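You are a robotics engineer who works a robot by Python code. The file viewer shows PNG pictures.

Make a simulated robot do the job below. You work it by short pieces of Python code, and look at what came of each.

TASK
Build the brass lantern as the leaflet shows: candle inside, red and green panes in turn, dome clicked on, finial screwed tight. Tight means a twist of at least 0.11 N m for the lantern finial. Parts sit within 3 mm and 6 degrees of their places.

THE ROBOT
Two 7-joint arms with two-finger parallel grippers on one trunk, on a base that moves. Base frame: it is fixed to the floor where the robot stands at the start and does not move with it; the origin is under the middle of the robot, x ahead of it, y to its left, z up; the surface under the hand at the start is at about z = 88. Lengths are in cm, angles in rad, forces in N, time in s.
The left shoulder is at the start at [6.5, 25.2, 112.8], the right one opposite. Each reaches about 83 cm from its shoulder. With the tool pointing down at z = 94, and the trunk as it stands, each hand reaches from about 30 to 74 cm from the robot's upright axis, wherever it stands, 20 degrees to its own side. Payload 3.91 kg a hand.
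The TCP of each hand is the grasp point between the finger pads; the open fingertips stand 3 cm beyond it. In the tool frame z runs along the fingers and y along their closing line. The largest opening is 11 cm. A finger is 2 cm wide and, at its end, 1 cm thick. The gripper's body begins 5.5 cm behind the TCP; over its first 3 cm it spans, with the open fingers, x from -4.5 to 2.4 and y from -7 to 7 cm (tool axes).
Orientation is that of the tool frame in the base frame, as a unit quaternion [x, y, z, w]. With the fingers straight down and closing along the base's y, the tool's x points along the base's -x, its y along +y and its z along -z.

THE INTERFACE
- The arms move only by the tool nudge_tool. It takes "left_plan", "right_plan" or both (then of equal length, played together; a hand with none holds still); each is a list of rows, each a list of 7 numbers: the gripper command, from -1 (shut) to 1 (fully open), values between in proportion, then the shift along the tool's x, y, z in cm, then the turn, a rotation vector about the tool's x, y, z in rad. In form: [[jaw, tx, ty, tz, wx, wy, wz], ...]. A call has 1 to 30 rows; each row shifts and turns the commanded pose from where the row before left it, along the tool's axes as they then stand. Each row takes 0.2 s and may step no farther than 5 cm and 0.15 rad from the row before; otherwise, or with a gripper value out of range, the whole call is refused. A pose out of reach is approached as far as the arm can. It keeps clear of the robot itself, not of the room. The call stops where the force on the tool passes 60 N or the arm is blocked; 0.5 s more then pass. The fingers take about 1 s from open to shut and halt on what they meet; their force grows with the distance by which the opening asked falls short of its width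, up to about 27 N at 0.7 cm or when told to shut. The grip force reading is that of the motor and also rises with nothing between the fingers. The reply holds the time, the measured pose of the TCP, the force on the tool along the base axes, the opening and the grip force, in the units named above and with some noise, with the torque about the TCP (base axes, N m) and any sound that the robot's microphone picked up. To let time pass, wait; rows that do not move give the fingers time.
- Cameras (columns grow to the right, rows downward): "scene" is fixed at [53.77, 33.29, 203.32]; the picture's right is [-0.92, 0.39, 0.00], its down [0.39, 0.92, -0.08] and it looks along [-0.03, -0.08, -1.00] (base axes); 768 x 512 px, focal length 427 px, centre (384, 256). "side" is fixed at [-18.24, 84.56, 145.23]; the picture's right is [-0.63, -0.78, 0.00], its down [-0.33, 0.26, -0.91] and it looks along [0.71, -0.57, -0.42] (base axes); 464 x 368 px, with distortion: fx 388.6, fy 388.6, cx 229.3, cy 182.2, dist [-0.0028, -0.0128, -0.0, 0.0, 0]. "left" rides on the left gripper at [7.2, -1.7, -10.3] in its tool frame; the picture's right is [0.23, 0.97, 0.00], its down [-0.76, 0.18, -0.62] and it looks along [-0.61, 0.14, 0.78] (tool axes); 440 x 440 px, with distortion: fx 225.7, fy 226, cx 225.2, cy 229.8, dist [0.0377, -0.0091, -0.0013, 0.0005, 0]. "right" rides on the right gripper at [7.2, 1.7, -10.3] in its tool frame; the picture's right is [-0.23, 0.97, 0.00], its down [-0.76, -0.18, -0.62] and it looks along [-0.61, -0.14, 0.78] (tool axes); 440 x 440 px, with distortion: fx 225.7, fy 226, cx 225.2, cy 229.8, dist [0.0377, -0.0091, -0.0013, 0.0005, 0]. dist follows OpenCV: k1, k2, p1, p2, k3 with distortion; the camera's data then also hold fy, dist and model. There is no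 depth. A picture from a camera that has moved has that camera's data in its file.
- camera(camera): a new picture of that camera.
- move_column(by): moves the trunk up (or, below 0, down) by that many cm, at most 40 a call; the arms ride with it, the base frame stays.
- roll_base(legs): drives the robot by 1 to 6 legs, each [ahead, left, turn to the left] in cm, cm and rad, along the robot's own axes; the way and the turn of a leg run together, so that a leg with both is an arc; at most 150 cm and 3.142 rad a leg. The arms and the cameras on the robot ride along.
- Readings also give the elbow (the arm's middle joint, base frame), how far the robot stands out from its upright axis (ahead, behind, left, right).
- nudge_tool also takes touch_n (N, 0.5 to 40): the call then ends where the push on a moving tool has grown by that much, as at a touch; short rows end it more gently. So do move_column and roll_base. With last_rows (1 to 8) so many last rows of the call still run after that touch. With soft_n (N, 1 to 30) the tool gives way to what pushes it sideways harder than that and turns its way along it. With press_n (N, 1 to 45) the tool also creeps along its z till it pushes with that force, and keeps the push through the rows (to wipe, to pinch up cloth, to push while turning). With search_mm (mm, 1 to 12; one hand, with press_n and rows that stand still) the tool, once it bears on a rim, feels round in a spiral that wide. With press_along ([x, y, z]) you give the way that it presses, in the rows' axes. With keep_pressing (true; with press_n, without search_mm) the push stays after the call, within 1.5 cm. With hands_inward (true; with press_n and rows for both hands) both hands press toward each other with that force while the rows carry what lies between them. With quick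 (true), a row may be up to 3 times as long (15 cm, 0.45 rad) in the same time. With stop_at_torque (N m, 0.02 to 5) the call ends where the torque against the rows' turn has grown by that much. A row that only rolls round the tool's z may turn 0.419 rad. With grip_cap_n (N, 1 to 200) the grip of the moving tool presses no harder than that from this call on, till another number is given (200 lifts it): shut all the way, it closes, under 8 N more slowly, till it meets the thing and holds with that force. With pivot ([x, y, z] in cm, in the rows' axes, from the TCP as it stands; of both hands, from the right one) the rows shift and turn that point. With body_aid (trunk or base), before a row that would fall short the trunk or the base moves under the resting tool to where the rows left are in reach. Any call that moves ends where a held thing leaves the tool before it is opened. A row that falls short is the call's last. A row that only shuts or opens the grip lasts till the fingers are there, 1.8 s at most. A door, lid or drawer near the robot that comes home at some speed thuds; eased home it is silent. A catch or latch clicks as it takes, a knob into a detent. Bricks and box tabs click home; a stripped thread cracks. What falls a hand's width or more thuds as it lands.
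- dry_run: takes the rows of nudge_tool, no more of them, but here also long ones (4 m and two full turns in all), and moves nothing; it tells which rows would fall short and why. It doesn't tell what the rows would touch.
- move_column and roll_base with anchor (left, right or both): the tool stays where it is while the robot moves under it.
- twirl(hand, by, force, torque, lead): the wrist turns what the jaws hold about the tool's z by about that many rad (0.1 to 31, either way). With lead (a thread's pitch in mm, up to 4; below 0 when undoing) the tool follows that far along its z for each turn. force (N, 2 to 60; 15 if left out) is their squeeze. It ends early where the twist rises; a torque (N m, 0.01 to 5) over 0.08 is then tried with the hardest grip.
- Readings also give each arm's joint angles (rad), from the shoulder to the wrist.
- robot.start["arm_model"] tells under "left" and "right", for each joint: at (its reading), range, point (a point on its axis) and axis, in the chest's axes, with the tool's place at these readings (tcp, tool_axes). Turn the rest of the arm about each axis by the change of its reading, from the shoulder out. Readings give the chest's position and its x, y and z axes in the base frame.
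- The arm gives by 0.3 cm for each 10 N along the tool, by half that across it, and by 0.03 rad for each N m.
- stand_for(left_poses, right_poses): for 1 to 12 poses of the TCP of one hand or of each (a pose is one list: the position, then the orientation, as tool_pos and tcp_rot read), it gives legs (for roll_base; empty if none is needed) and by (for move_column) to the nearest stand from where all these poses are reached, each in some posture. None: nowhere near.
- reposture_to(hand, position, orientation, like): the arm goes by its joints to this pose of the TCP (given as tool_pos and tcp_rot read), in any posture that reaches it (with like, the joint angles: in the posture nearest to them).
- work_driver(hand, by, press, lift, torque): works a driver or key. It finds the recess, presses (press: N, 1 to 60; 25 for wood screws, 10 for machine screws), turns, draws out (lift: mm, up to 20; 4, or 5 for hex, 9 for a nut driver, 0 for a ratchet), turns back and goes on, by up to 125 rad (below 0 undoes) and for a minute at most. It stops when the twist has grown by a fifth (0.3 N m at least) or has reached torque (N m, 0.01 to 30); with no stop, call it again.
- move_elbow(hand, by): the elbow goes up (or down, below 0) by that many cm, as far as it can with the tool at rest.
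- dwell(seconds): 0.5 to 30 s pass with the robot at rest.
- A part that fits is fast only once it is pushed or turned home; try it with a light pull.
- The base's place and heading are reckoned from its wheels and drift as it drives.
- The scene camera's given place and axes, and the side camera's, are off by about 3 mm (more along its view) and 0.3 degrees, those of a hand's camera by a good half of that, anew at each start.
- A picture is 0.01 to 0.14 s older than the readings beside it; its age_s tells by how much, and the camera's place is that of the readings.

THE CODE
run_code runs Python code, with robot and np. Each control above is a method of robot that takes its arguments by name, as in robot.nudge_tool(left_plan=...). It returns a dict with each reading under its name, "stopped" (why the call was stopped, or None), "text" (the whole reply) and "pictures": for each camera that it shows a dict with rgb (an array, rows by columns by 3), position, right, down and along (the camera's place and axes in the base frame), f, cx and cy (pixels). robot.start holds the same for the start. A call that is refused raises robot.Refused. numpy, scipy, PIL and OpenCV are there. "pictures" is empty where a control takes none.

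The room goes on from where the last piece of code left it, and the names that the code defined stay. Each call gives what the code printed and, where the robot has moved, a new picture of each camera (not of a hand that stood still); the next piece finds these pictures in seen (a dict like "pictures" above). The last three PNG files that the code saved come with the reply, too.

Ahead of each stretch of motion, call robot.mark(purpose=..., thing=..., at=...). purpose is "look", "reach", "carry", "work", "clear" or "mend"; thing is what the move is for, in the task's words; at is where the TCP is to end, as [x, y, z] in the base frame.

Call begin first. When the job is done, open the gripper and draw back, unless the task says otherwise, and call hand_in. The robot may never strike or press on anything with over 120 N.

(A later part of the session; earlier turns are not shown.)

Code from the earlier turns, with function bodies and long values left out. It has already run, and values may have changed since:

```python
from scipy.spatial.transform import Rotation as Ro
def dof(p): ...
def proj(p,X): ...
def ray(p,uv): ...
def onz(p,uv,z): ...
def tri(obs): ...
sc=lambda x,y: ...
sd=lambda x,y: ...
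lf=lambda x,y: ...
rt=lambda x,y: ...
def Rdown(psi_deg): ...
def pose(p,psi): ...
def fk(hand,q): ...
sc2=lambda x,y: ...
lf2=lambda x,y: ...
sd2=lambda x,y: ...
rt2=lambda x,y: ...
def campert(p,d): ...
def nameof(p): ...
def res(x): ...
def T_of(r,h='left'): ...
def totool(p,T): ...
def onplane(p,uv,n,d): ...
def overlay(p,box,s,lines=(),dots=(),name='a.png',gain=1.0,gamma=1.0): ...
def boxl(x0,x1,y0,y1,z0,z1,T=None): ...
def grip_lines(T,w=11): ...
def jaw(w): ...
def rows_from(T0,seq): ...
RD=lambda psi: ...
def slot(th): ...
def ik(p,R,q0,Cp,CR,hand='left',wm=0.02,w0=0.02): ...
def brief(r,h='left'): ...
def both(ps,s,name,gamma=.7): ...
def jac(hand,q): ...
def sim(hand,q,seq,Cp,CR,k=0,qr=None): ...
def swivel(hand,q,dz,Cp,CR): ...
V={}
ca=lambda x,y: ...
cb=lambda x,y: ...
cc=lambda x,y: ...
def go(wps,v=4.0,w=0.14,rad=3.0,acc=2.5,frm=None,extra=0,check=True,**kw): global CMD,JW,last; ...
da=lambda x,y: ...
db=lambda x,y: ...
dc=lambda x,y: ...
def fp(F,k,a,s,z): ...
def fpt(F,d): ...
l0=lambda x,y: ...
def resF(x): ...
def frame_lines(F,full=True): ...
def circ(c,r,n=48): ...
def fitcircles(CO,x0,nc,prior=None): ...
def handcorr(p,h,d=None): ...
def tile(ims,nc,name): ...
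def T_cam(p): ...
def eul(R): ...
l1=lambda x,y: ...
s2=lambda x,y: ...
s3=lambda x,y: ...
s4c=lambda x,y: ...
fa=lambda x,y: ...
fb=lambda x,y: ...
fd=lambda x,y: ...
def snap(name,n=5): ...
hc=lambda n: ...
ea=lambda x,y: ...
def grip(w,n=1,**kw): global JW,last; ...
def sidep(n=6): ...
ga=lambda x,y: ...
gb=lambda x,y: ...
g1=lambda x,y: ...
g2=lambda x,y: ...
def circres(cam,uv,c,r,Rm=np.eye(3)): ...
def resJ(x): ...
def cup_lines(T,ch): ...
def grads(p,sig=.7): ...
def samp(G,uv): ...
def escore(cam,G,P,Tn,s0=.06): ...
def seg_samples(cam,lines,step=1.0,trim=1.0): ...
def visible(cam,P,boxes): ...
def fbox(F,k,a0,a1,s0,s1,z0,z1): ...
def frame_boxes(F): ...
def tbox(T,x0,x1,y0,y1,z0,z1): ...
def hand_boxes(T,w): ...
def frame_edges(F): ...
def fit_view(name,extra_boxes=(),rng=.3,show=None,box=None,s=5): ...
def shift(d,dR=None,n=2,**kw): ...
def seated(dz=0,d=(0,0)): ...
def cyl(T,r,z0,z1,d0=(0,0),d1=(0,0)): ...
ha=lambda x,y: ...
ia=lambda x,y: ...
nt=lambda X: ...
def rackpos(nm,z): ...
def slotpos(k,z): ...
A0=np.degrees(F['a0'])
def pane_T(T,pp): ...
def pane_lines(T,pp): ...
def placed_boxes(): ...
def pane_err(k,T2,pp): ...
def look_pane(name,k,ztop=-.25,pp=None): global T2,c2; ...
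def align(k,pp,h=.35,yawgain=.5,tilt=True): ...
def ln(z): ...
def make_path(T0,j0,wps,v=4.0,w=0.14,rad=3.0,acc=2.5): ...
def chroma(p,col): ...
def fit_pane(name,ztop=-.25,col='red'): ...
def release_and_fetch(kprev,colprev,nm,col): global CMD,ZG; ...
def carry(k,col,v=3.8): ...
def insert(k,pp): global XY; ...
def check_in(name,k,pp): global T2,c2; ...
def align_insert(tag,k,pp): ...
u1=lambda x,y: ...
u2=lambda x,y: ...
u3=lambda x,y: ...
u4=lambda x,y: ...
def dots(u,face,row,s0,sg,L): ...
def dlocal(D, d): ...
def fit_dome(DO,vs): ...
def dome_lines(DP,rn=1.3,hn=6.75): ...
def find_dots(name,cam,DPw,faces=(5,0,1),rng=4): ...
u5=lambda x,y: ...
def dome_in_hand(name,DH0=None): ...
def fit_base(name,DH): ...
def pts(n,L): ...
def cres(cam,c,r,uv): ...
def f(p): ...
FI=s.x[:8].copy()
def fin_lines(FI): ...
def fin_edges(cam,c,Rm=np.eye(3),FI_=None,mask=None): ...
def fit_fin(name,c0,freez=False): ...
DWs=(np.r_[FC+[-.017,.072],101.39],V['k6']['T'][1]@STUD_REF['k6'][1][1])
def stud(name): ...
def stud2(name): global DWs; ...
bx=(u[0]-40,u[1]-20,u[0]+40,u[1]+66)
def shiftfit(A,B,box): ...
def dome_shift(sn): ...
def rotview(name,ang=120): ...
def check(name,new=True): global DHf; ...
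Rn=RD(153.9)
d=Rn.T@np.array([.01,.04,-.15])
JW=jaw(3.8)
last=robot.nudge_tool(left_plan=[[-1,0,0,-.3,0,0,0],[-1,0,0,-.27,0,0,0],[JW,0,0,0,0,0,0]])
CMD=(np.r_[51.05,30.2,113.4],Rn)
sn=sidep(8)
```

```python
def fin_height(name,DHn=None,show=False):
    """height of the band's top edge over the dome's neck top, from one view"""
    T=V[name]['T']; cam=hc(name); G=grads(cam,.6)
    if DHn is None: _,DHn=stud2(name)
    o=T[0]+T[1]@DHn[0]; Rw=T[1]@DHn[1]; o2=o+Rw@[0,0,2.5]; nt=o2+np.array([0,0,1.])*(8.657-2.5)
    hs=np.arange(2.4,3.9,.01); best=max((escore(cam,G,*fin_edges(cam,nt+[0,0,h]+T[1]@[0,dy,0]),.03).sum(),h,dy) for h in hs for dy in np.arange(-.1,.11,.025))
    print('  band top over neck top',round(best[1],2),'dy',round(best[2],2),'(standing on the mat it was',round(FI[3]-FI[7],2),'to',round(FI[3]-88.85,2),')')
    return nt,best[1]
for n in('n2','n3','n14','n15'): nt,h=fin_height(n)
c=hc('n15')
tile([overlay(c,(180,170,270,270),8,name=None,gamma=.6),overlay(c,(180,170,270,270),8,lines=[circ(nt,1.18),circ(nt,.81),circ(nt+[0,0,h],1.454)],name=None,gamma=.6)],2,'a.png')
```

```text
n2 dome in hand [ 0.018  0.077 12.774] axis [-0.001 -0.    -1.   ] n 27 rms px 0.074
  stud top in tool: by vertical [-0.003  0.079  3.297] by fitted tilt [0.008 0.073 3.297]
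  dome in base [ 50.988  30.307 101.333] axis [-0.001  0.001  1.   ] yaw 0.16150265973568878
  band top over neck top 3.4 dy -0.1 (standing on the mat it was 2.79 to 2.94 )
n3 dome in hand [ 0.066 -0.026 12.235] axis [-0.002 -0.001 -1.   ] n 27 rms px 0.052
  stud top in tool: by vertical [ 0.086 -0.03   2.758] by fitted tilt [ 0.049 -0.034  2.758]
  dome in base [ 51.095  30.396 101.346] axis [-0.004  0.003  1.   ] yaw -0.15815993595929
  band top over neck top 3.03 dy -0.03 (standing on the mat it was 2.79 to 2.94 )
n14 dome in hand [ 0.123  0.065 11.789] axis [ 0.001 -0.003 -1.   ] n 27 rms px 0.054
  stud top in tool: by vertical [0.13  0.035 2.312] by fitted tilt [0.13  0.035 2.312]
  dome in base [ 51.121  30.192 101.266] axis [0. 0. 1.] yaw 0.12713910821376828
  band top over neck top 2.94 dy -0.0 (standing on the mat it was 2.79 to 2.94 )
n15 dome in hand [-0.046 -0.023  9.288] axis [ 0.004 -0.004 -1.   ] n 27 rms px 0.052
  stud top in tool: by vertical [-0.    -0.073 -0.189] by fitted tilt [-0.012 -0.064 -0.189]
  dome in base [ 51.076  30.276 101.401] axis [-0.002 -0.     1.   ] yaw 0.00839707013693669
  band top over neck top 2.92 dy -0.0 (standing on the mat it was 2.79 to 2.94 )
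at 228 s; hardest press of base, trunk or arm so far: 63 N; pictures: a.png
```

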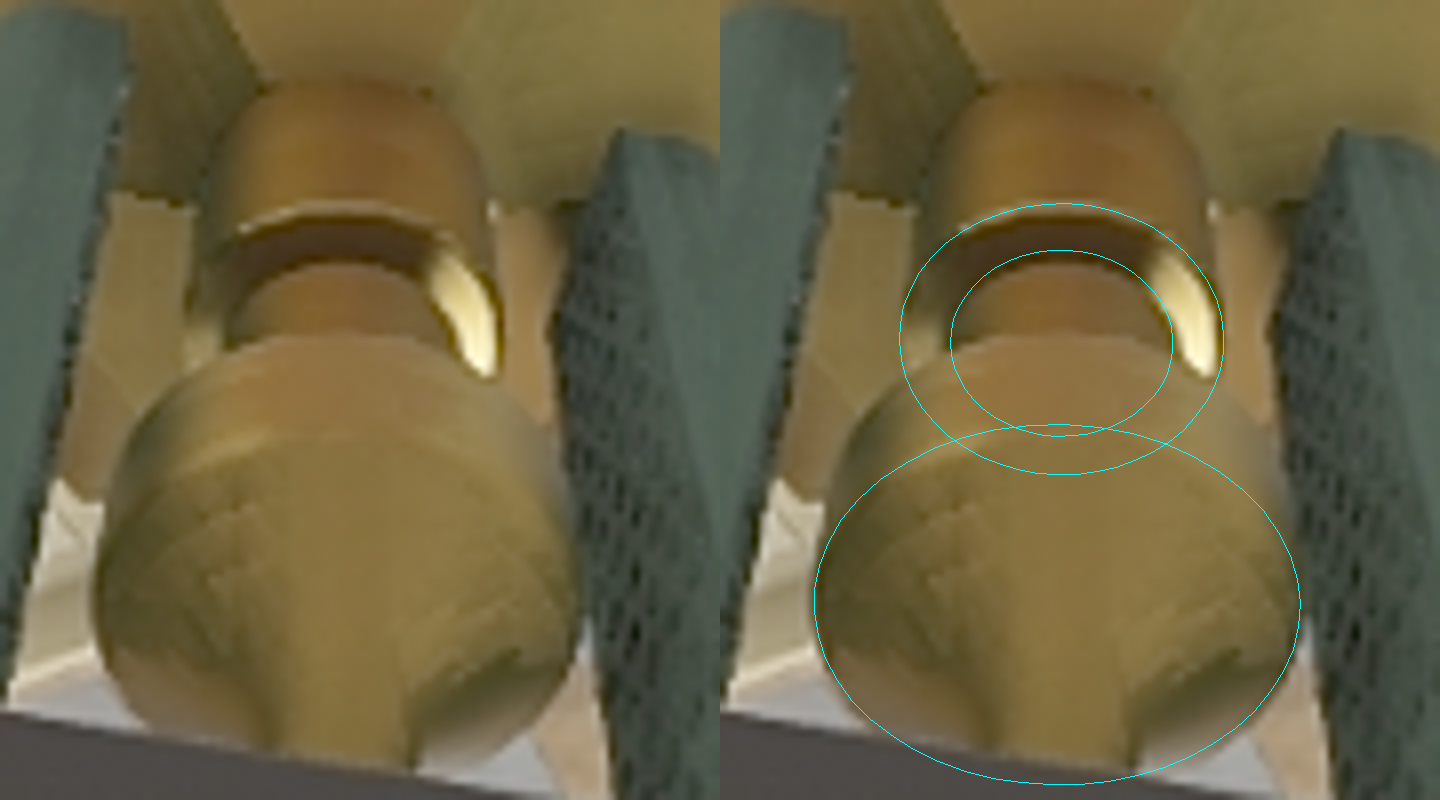

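```python
robot.mark(purpose='reach',thing='finial',at=[50.95,30.25,113.4])
JW=jaw(4.4)
rows=[[JW,0,0,-.7,0,0,-.03],[JW,0,0,-1.2,0,0,-.12],[JW,0,0,-.8,0,0,-.15]]
rest=np.radians(240)-.30; ww=np.array([.3]+[.4]*8+[.28,.12]); ww*=rest/ww.sum()
rows+=[[JW,0,0,0,0,0,-a] for a in ww]+[[JW,0,0,0,0,0,0]]
d=robot.dry_run(left_plan=rows)['text']; print(d)
assert 'every row' in d
last=robot.nudge_tool(left_plan=rows); brief(last)
c=snap('p0'); top,DHn=stud2('p0'); fin_height('p0',DHn); sn=sidep(8); dome_shift(sn)
overlay(c,(160,120,290,250),7,name='a.png',gamma=.7)
```

```text
every row is in reach
t 230.7 pos [ 51.05  30.2  113.33] yaw,tilt [33.969  0.143  0.076] F [-0.1, -0.4, 0.2] M [0.0, 0.0, -0.01] open 4.35 gf 0.1 stopped None
    left_joint angles: [1.888, 1.093, -1.367, 2.004, 1.714, -1.799, 1.522] | left joints allow a turn about the tool's z of: [4.538, -1.396] | hardest press of base, trunk or arm so far: 63 N | stops so far: 2
p0 settled [ 51.177  30.131 113.319] [33.977 -0.077  0.061] off cmd [ 0.047 -0.059  2.619]
p0 dome in hand [ 0.196  0.06  11.948] axis [-0.009 -0.    -1.   ] n 27 rms px 0.24
  stud top in tool: by vertical [0.16  0.06  2.472] by fitted tilt [0.106 0.056 2.472]
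  dome in base [ 50.997  30.084 101.37 ] axis [0.007 0.004 1.   ] yaw 0.07947328321273517
  band top over neck top 3.01 dy -0.0 (standing on the mat it was 2.79 to 2.94 )
dots [0.006 0.009] corner [-0.019 -0.001] rim red [ 0.01  -0.006] rim green [ 0.01  -0.023] right [0.009 0.01 ] base [0.009 0.006] post [0.008 0.011]
at 231 s; hardest press of base, trunk or arm so far: 63 N; pictures: scene, left, side, a.png
```

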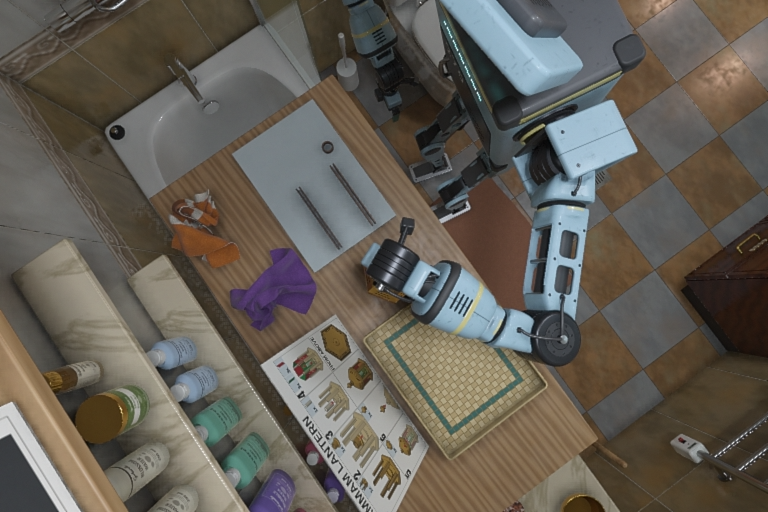

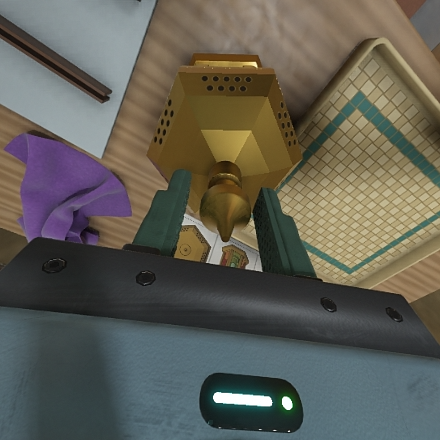

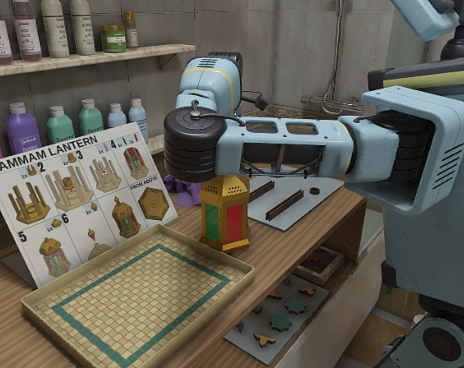

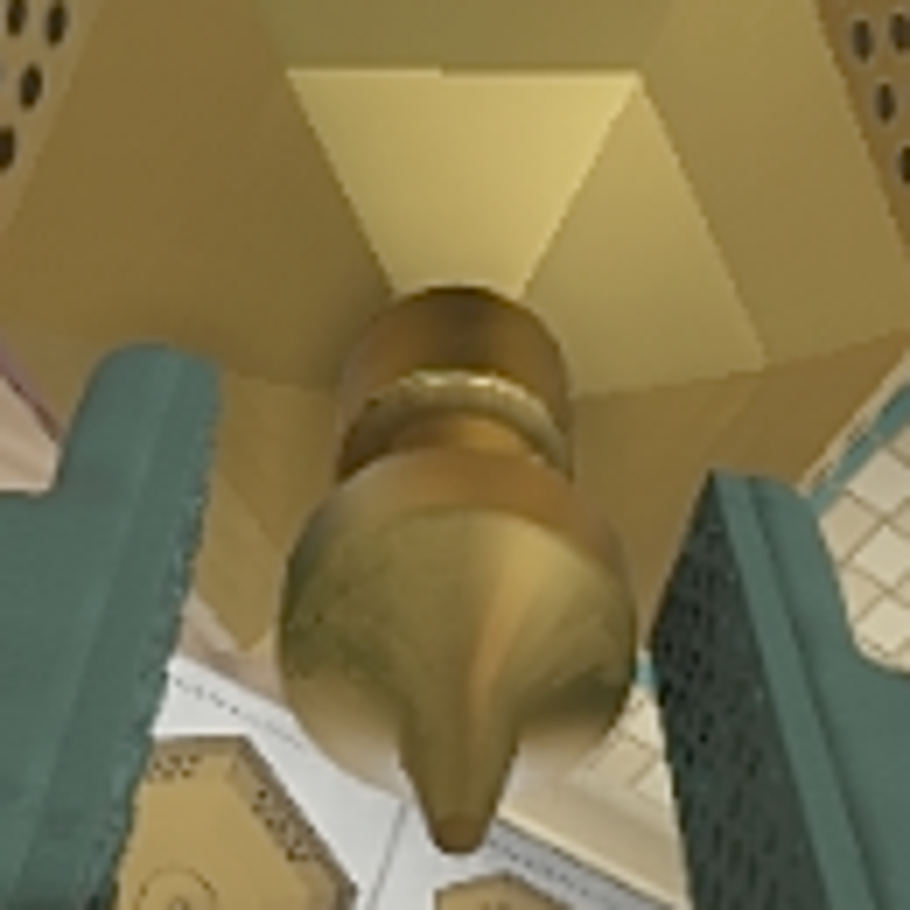

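```python
robot.mark(purpose='work',thing='finial',at=[50.98,30.22,113.3])
last=robot.nudge_tool(left_plan=[[jaw(3.6),.03,.06,0,0,0,0],[-1,0,0,0,0,0,0],[-1,0,0,0,0,0,0],[-1,0,0,0,0,0,0]],grip_cap_n=5); brief(last); JW=-1.
c=snap('p1'); top,DHn=stud2('p1'); sn=sidep(8); dome_shift(sn)
overlay(c,(160,120,290,250),7,name='a.png',gamma=.7)
```

```text
t 232.6 pos [ 51.02  30.28 113.43] yaw,tilt [33.969  0.143  0.076] F [-0.8, -0.9, -0.2] M [0.0, -0.01, 0.0] open 2.89 gf 7.0 stopped None
    left_mean force: [-0.11, -0.09, -0.01] | left_joint angles: [1.888, 1.096, -1.365, 2.005, 1.714, -1.799, 1.52] | left joints allow a turn about the tool's z of: [4.538, -1.396] | hardest press of base, trunk or arm so far: 63 N | stops so far: 2
p1 settled [ 51.103  30.075 113.354] [33.969 -0.164  0.029] off cmd [-0.027 -0.115  2.654]
p1 dome in hand [ 0.158 -0.041 11.969] axis [-0.006  0.001 -1.   ] n 27 rms px 0.184
  stud top in tool: by vertical [ 0.124 -0.047  2.492] by fitted tilt [ 0.1   -0.032  2.492]
  dome in base [ 51.029  29.958 101.384] axis [0.002 0.004 1.   ] yaw 0.12330374175789416
dots [-0.007  0.011] corner [ 0.017 -0.041] rim red [-0.048 -0.071] rim green [-0.014 -0.002] right [ 0.015 -0.005] base [0.002 0.005] post [-0.048  0.266]
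at 233 s; hardest press of base, trunk or arm so far: 63 N; pictures: scene, left, side, a.png
```

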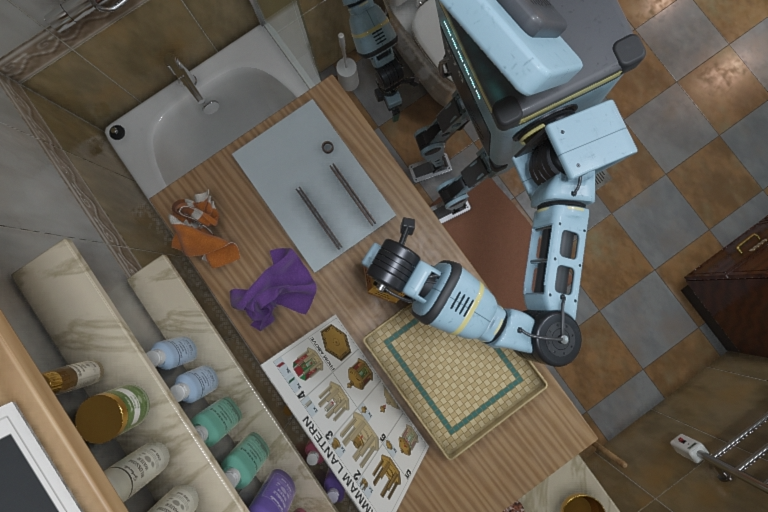

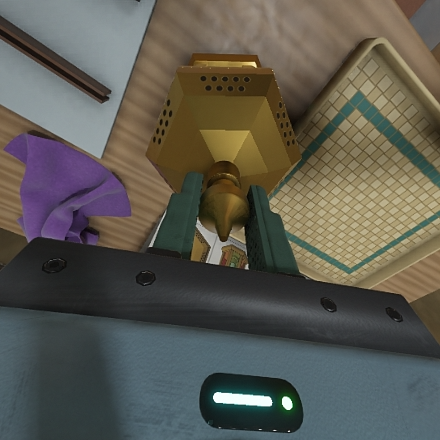

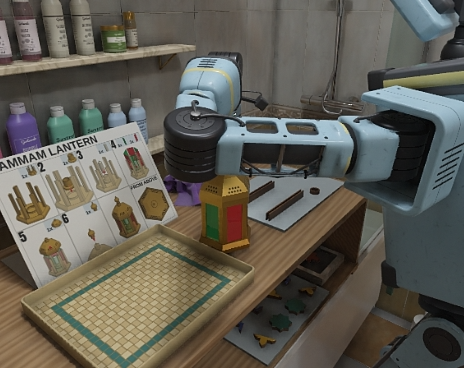

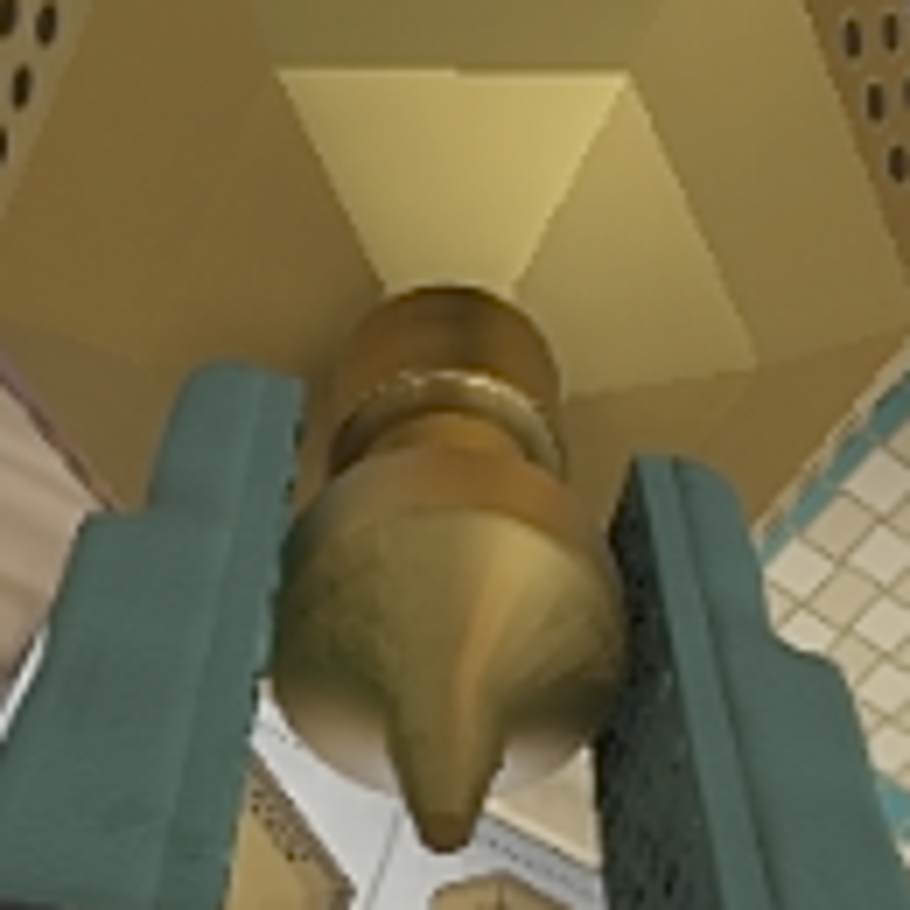

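```python
def stroke(deg,rate=.27,**kw):
    global last
    a=np.radians(deg); n=int(np.ceil(abs(a)/rate))+1; ww=np.r_[.5,np.ones(n-2),.5] if n>2 else np.ones(n); ww*=a/ww.sum()
    last=robot.nudge_tool(left_plan=[[JW,0,0,0,0,0,float(x)] for x in ww]+[[JW,0,0,0,0,0,0]]*2,**kw); brief(last)
stroke(120,press_n=2,soft_n=1.5,stop_at_torque=.07)
c=snap('p2'); sn=sidep(8); dome_shift(sn)
try: top,DHn=stud2('p2'); fin_height('p2',DHn)
except Exception as ex: print(ex)
overlay(c,(160,120,290,250),7,name='a.png',gamma=.7)
```

```text
t 235.0 pos [ 51.03  30.32 113.39] yaw,tilt [-86.19   -0.084  -0.078] F [0.8, 1.1, 2.8] M [0.03, -0.02, -0.03] open 2.89 gf 7.2 stopped None
    left_mean force: [-0.08, 0.21, 1.67] | left_joint angles: [1.772, 1.084, -1.222, 2.005, 1.682, -1.854, -0.574] | left joints allow a turn about the tool's z of: [2.443, -3.491] | hardest press of base, trunk or arm so far: 63 N | stops so far: 2
p2 settled [ 51.02   30.306 113.29 ] [-86.218  -0.008  -0.113] off cmd [-0.11   0.116  2.59 ]
dots [-0.015  0.006] corner [-0.009 -0.002] rim red [0.01  0.002] rim green [ 0.    -0.013] right [0.005 0.008] base [0.009 0.002] post [0.008 0.011]
p2 dome in hand [ 0.178 -0.045 11.93 ] axis [-0.007  0.002 -1.   ] n 27 rms px 0.07
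  stud top in tool: by vertical [ 0.145 -0.04   2.453] by fitted tilt [ 0.107 -0.026  2.453]
  dome in base [ 50.965  30.457 101.36 ] axis [ 0.002 -0.005  1.   ] yaw 0.13146197164822127
  band top over neck top 3.01 dy -0.0 (standing on the mat it was 2.79 to 2.94 )
at 235 s; hardest press of base, trunk or arm so far: 63 N; pictures: scene, left, side, a.png
```

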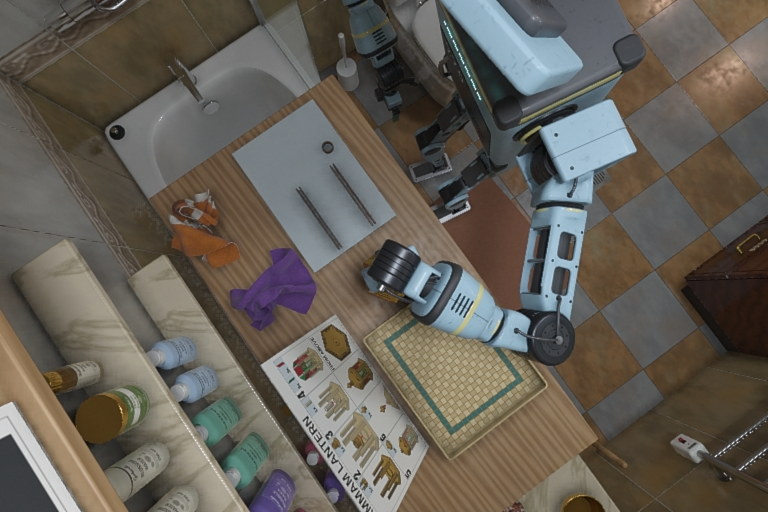

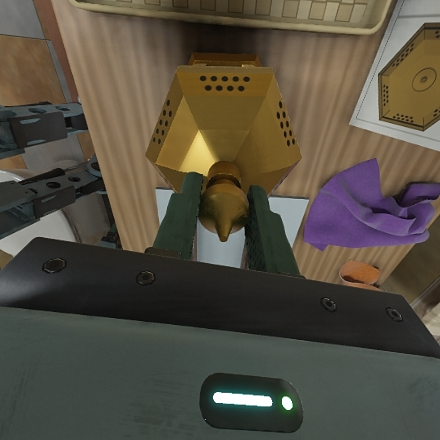

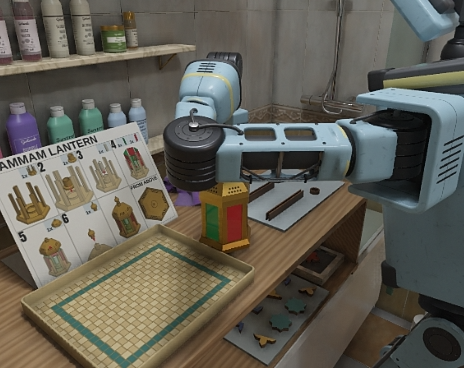

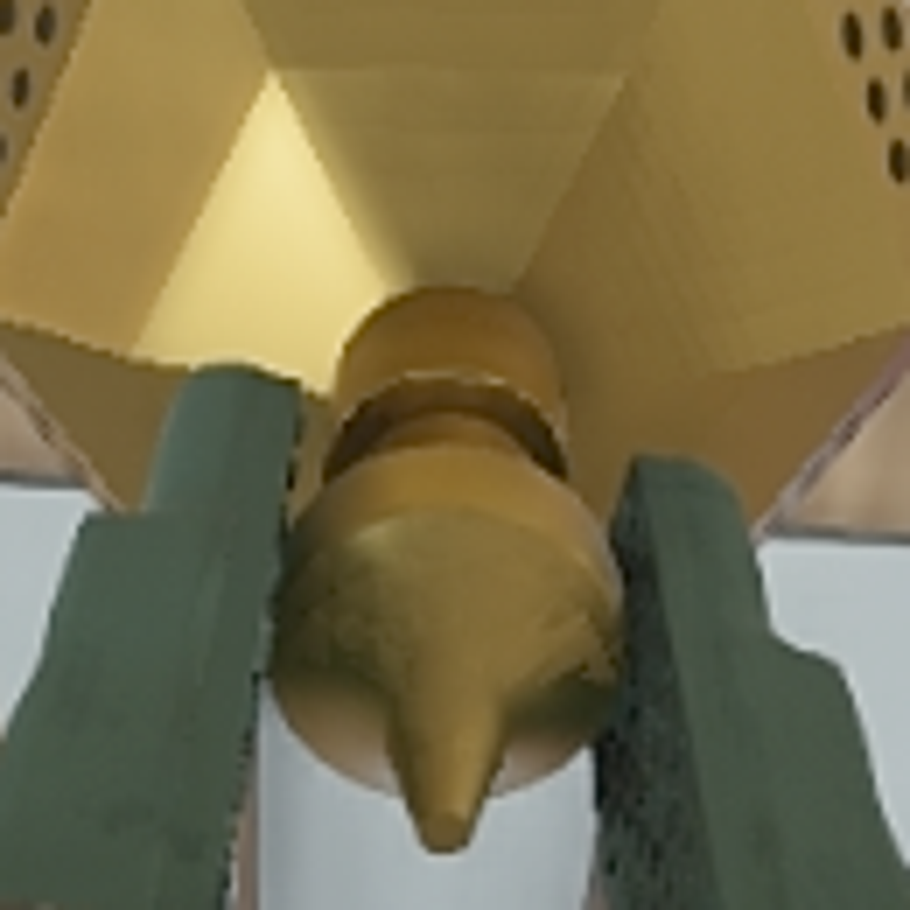

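```python
stroke(120,press_n=2,soft_n=1.5,stop_at_torque=.07)
c=snap('p3'); sn=sidep(8); dome_shift(sn)
try: top,DHn=stud2('p3'); fin_height('p3',DHn)
except Exception as ex: print(ex)
overlay(c,(160,120,290,250),7,name='a.png',gamma=.7)
```

```text
t 237.4 pos [ 51.09  30.18 113.23] yaw,tilt [153.985   0.112   0.026] F [1.4, 1.2, 3.2] M [0.0, -0.01, 0.01] open 2.89 gf 6.3 stopped None
    left_mean force: [-0.29, 0.13, 0.98] | left_joint angles: [1.674, 1.059, -1.103, 2.004, 1.653, -1.911, -2.658] | left joints allow a turn about the tool's z of: [0.349, -5.585] | hardest press of base, trunk or arm so far: 63 N | stops so far: 2
p3 settled [ 50.941  30.389 113.297] [154.017   0.128   0.153] off cmd [-0.189  0.199  2.597]
dots [-0.06   0.042] corner [-0.008  0.019] rim red [0.009 0.032] rim green [ 0.002 -0.02 ] right [-0.095  0.111] base [0.013 0.007] post [0.013 0.019]
p3 dome in hand [ 0.161 -0.032 11.893] axis [-0.006 -0.    -1.   ] n 27 rms px 0.065
  stud top in tool: by vertical [ 0.124 -0.043  2.416] by fitted tilt [ 0.106 -0.035  2.416]
  dome in base [ 51.072  30.379 101.403] axis [-0.003  0.     1.   ] yaw 0.12211219741983825
  band top over neck top 2.88 dy -0.0 (standing on the mat it was 2.79 to 2.94 )
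at 237 s; hardest press of base, trunk or arm so far: 63 N; pictures: scene, left, side, a.png
```

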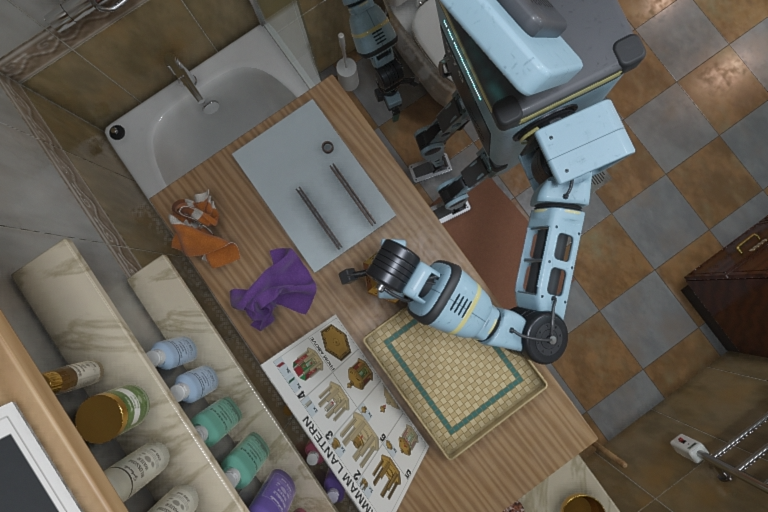

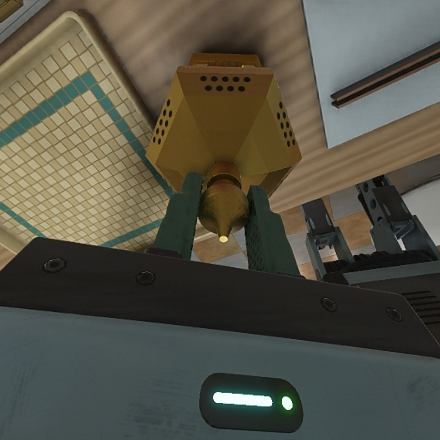

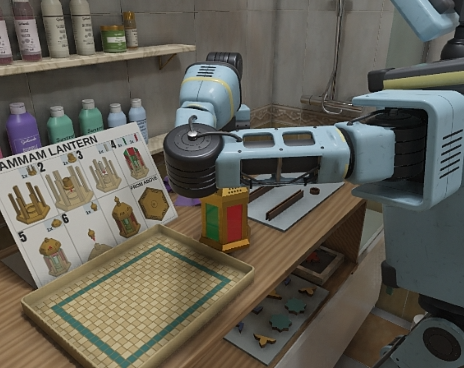

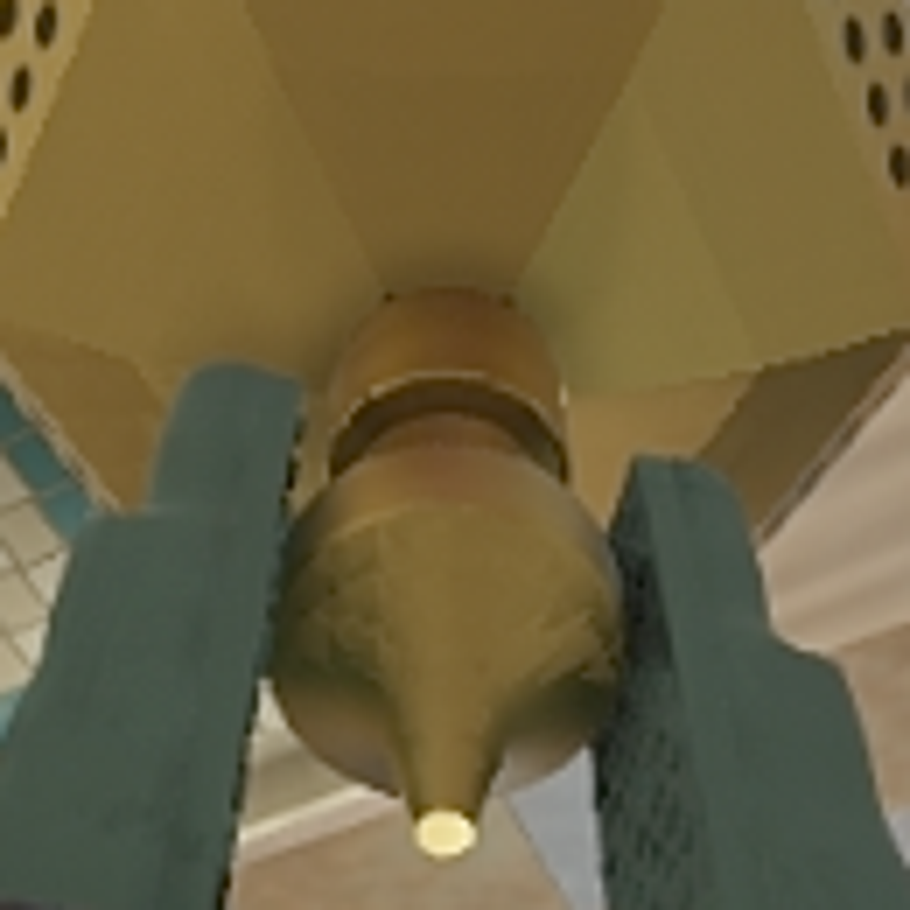

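```python
print(last['left_elbow'])
def windback(deg,w=4.2):
    global last,JW
    JW=jaw(w); a=np.radians(deg); n=int(np.ceil(a/.41))+1; ww=np.r_[.5,np.ones(n-2),.5]; ww*=a/ww.sum()
    last=robot.nudge_tool(left_plan=[[JW,0,0,0,0,0,0]]+[[JW,0,0,0,0,0,-float(x)] for x in ww]+[[JW,0,0,0,0,0,0]]); brief(last)
def regrip(name,cap=5):
    global last,JW
    snap(name); top,DHn=stud2(name); e=top[:2]-[.09,-.04]; print('  off axis',e)
    assert np.abs(e).max()<.45
    JW=-1.; last=robot.nudge_tool(left_plan=[[jaw(3.5),.6*e[0],.6*e[1],0,0,0,0],[-1,0,0,0,0,0,0],[-1,0,0,0,0,0,0]],grip_cap_n=cap,soft_n=1.5); brief(last)
windback(240); regrip('p4')
if 'pop' not in last['text'] and np.linalg.norm(last['left_contact_force'])<3.5:
    stroke(240,rate=.28,press_n=2,soft_n=1.5,stop_at_torque=.07)
print(last['left_elbow'])
c=snap('p5'); sn=sidep(8); dome_shift(sn)
try: top,DHn=stud2('p5'); fin_height('p5',DHn)
except Exception as ex: print(ex)
overlay(c,(160,120,290,250),7,name='a.png',gamma=.7)
```

```text
[31.58, 51.63, 121.82]
t 240.7 pos [ 51.    30.31 113.19] yaw,tilt [33.936 -0.186  0.176] F [0.9, -0.8, -0.3] M [0.01, -0.03, 0.01] open 4.23 gf 0.0 stopped None
    left_joint angles: [1.787, 1.087, -1.253, 2.011, 1.682, -1.84, 1.524] | left joints allow a turn about the tool's z of: [4.538, -1.396] | hardest press of base, trunk or arm so far: 63 N | stops so far: 2
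p4 settled [ 50.959  30.214 113.136] [33.86  -0.362  0.081] off cmd [-0.171  0.024  2.436]
p4 dome in hand [ 0.155 -0.064 11.826] axis [-0.009 -0.001 -1.   ] n 27 rms px 0.11
  stud top in tool: by vertical [ 0.091 -0.084  2.35 ] by fitted tilt [ 0.072 -0.077  2.35 ]
  dome in base [ 50.94   30.091 101.309] axis [0.002 0.002 1.   ] yaw 0.09405985889162594
  off axis [ 0.001 -0.044]
t 242.0 pos [ 50.94  30.14 113.27] yaw,tilt [33.717 -0.066 -0.219] F [0.4, 0.0, 0.1] M [-0.01, -0.01, 0.03] open 2.95 gf 6.2 stopped None
    left_mean force: [0.19, -0.08, 0.2] | left_joint angles: [1.785, 1.087, -1.251, 2.005, 1.686, -1.838, 1.52] | left joints allow a turn about the tool's z of: [4.538, -1.396] | hardest press of base, trunk or arm so far: 63 N | stops so far: 2
t 246.0 pos [ 51.08  30.15 113.18] yaw,tilt [153.512  -0.059  -0.249] F [-0.5, 0.6, 0.0] M [0.01, 0.01, -0.04] open 2.95 gf 5.8 stopped None
    left_mean force: [0.15, 0.44, 2.45] | left_joint angles: [1.606, 1.049, -1.03, 2.005, 1.63, -1.934, -2.665] | left joints allow a turn about the tool's z of: [0.349, -5.585] | hardest press of base, trunk or arm so far: 63 N | stops so far: 2
[32.14, 51.72, 120.9]
p5 settled [ 51.046  30.278 113.056] [153.606  -0.111  -0.195] off cmd [-0.084  0.088  2.356]
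dots [0.15 0.32] corner [-0.144  0.347] rim red [ 0.016 -0.114] rim green [0.27  0.369] right [-4.462  3.15 ] base [0.012 0.002] post [-0.006 -0.057]
p5 dome in hand [ 0.113 -0.07  11.73 ] axis [-0.     0.004 -1.   ] n 27 rms px 0.077
  stud top in tool: by vertical [ 0.134 -0.046  2.253] by fitted tilt [ 0.109 -0.036  2.253]
  dome in base [ 51.2    30.251 101.327] axis [-0.004  0.     1.   ] yaw 0.09314952811485
  band top over neck top 2.83 dy -0.0 (standing on the mat it was 2.79 to 2.94 )
at 246 s; hardest press of base, trunk or arm so far: 63 N; pictures: scene, side, a.png
```

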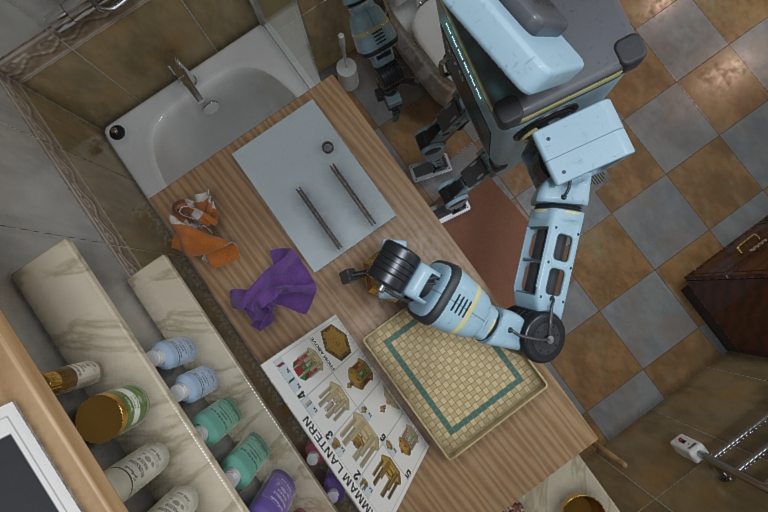

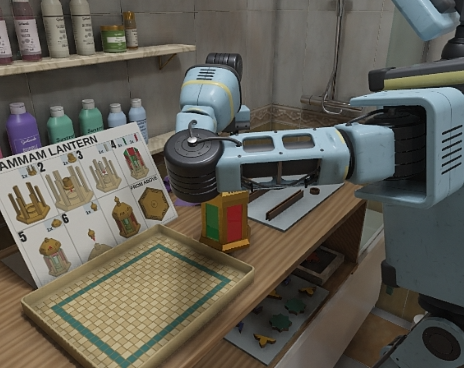

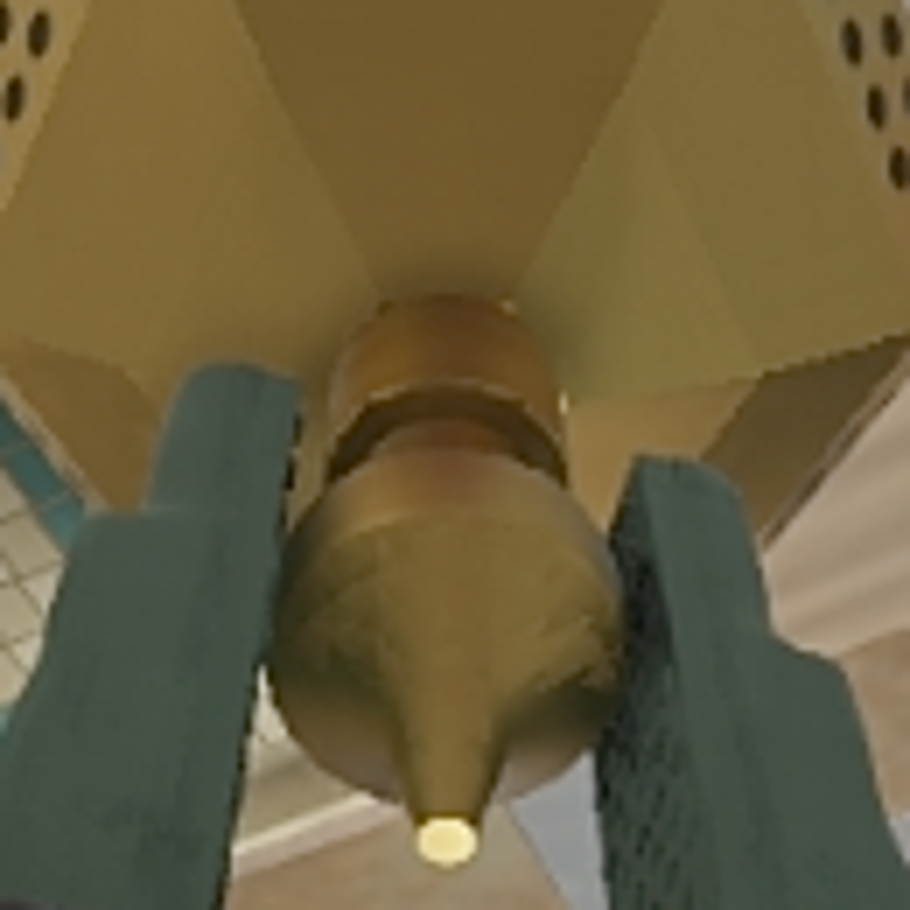

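```python
r=robot.camera(camera='left'); print([k for k in r if k!='pictures'])
windback(240); regrip('p6')
if 'pop' not in last['text'] and np.linalg.norm(last['left_contact_force'])<3.5:
    stroke(240,rate=.24,press_n=2,soft_n=1.5,stop_at_torque=.06)
print(last['left_elbow'])
c=snap('p7')
try: top,DHn=stud2('p7'); fin_height('p7',DHn)
except Exception as ex: print(ex)
overlay(c,(160,120,290,250),7,name='a.png',gamma=.7)
```

```text
['stopped', 'text', 'taken']
t 249.3 pos [ 50.97  30.3  113.22] yaw,tilt [34.189 -0.143 -0.076] F [-0.4, -0.1, 0.6] M [-0.02, -0.01, 0.0] open 4.23 gf 0.1 stopped None
    left_joint angles: [1.805, 1.093, -1.272, 2.012, 1.689, -1.831, 1.531] | left joints allow a turn about the tool's z of: [4.538, -1.396] | hardest press of base, trunk or arm so far: 63 N | stops so far: 2
p6 settled [ 51.004  30.267 113.116] [34.326 -0.248 -0.133] off cmd [-0.126  0.077  2.416]
p6 dome in hand [ 0.121 -0.088 11.734] axis [-0.008 -0.001 -1.   ] n 27 rms px 0.141
  stud top in tool: by vertical [ 0.085 -0.122  2.257] by fitted tilt [ 0.047 -0.102  2.257]
  dome in base [ 51.005  30.099 101.382] axis [0.003 0.006 1.   ] yaw 0.10213025483770366
  off axis [-0.005 -0.082]
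t 250.9 pos [ 50.9   30.08 113.32] yaw,tilt [33.826 -0.253 -0.043] F [-0.4, 0.5, -0.1] M [0.04, 0.01, 0.01] open 2.94 gf 4.9 stopped None
    left_mean force: [-0.01, 0.34, 0.15] | left_joint angles: [1.805, 1.089, -1.271, 2.012, 1.689, -1.831, 1.527] | left joints allow a turn about the tool's z of: [4.538, -1.396] | hardest press of base, trunk or arm so far: 63 N | stops so far: 2
t 255.3 pos [ 51.17  30.22 113.  ] yaw,tilt [153.539   0.052  -0.223] F [-0.5, -2.1, 2.5] M [-0.02, 0.01, -0.02] open 2.94 gf 4.9 stopped None
    left_mean force: [-0.58, -2.11, 1.31] | left_joint angles: [1.62, 1.049, -1.044, 2.002, 1.634, -1.93, -2.667] | left joints allow a turn about the tool's z of: [0.349, -5.585] | hardest press of base, trunk or arm so far: 63 N | stops so far: 2
[31.85, 51.43, 121.08]
p7 settled [ 51.186  30.211 113.047] [153.525  -0.041  -0.128] off cmd [0.056 0.021 2.347]
p7 dome in hand [ 0.039 -0.063 11.667] axis [-0.001  0.003 -1.   ] n 27 rms px 0.063
  stud top in tool: by vertical [ 0.047 -0.043  2.19 ] by fitted tilt [ 0.025 -0.03   2.19 ]
  dome in base [ 51.257  30.224 101.38 ] axis [-0.004 -0.     1.   ] yaw 0.09607251658616178
  band top over neck top 2.77 dy -0.0 (standing on the mat it was 2.79 to 2.94 )
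at 255 s; hardest press of base, trunk or arm so far: 63 N; pictures: scene, side, a.png
```

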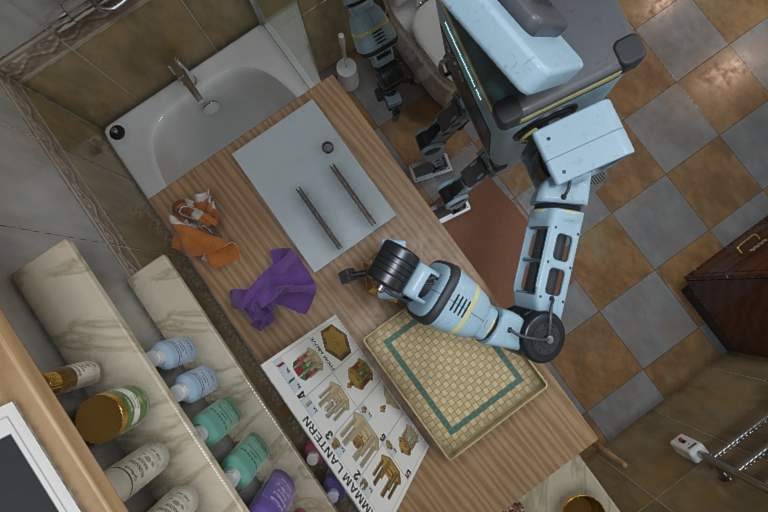

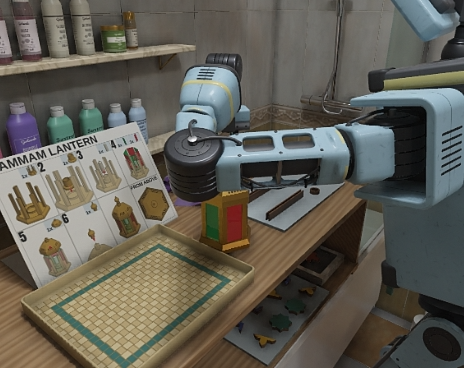

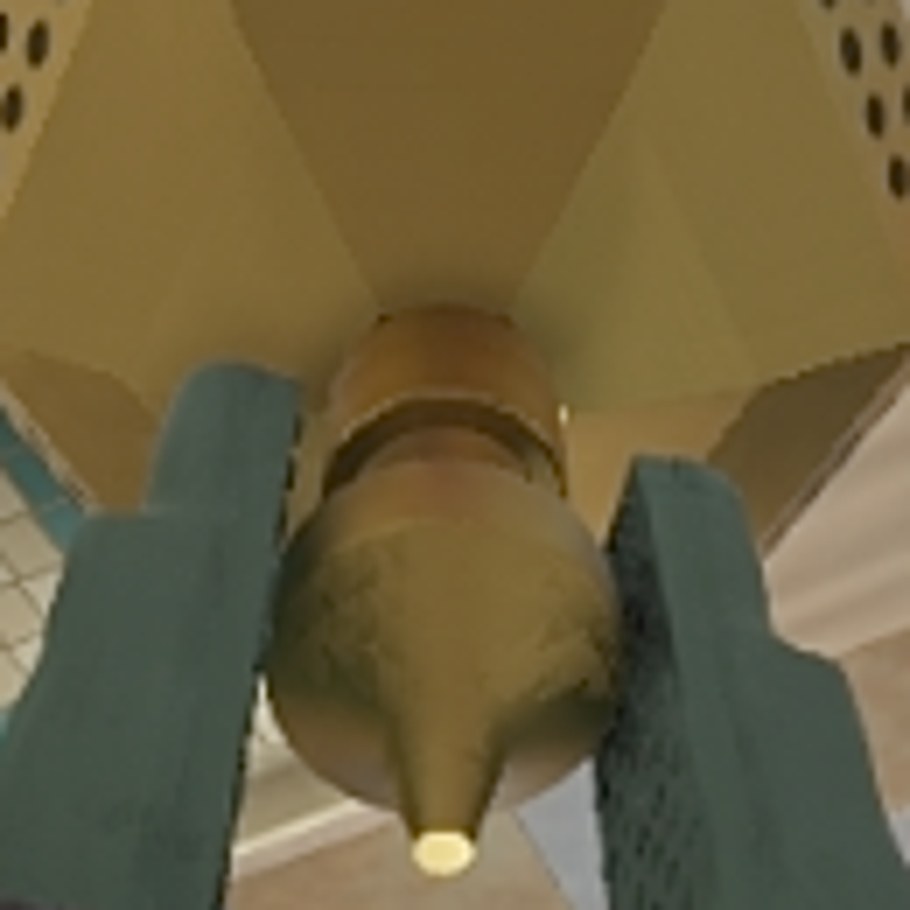

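```python
windback(240); regrip('p8',cap=8)
if 'pop' not in last['text'] and np.linalg.norm(last['left_contact_force'])<3.5:
    stroke(240,rate=.2,press_n=2,soft_n=1.5,stop_at_torque=.06)
print(last['left_elbow'])
c=snap('p9')
def stud2(name):
    global DWs
    T=V[name]['T']; k=round((eul(T[1])[0]+86.5)/60); keep=DWs
    DWs=(np.r_[51.05,30.25,101.37],Ro.from_euler('z',60*k,degrees=True).as_matrix()@keep[1])
    try: top,DHn=stud(name)
    finally: DWs=keep
    Rw=T[1]@DHn[1]; print('  dome in base',T[0]+T[1]@DHn[0],'axis',Rw[:,2],'yaw',(np.degrees(np.arctan2(Rw[1,0],Rw[0,0]))-A0+30)%60-30)
    return top,DHn
try: top,DHn=stud2('p9'); fin_height('p9',DHn)
except Exception as ex: print(ex)
overlay(c,(160,120,290,250),7,name='a.png',gamma=.7)
```

```text
t 258.6 pos [ 51.22  30.36 112.83] yaw,tilt [34.189  0.042 -0.253] F [-0.6, -0.5, 0.7] M [0.01, 0.01, 0.02] open 4.24 gf 0.0 stopped None
    left_joint angles: [1.784, 1.087, -1.26, 2.002, 1.679, -1.829, 1.522] | left joints allow a turn about the tool's z of: [4.538, -1.396] | hardest press of base, trunk or arm so far: 63 N | stops so far: 2
p8 settled [ 51.157  30.343 112.834] [34.39  -0.133 -0.247] off cmd [0.027 0.153 2.134]
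p8 dome in hand [ 0.329  0.006 11.524] axis [-0.008 -0.003 -1.   ] n 27 rms px 0.312
  stud top in tool: by vertical [ 0.313 -0.035  2.047] by fitted tilt [ 0.255 -0.021  2.047]
  dome in base [ 50.909  30.112 101.311] axis [0.006 0.006 1.   ] yaw 0.2551478445366797
  off axis [0.223 0.005]
t 259.9 pos [ 51.07  30.12 112.82] yaw,tilt [33.827  0.076 -0.143] F [0.0, -1.0, -0.6] M [0.01, -0.02, -0.01] open 2.9 gf 5.4 stopped None
    left_mean force: [0.19, 0.42, 0.03] | left_joint angles: [1.784, 1.089, -1.26, 2.007, 1.681, -1.831, 1.52] | left joints allow a turn about the tool's z of: [4.538, -1.396] | hardest press of base, trunk or arm so far: 63 N | stops so far: 2
t 264.9 pos [ 50.97  30.26 112.75] yaw,tilt [153.761  -0.309  -0.19 ] F [0.2, -0.4, 3.7] M [-0.05, 0.03, 0.02] open 2.9 gf 5.6 stopped None
    left_mean force: [0.42, 0.51, 2.14] | left_joint angles: [1.607, 1.054, -1.042, 2.011, 1.627, -1.923, -2.662] | left joints allow a turn about the tool's z of: [0.349, -5.585] | hardest press of base, trunk or arm so far: 63 N | stops so far: 2
[31.6, 51.78, 121.12]
p9 settled [ 51.058  30.382 112.717] [153.745  -0.199  -0.13 ] off cmd [-0.072  0.192  2.017]
p9 dome in hand [ 0.132 -0.05  11.393] axis [ 0.003  0.001 -1.   ] n 27 rms px 0.061
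  stud top in tool: by vertical [ 0.168 -0.044  1.916] by fitted tilt [ 0.157 -0.042  1.916]
  dome in base [ 51.238  30.343 101.325] axis [-0.001  0.     1.   ] yaw 0.02026905681545088
  band top over neck top 2.71 dy -0.0 (standing on the mat it was 2.79 to 2.94 )
at 265 s; hardest press of base, trunk or arm so far: 63 N; pictures: scene, side, a.png
```

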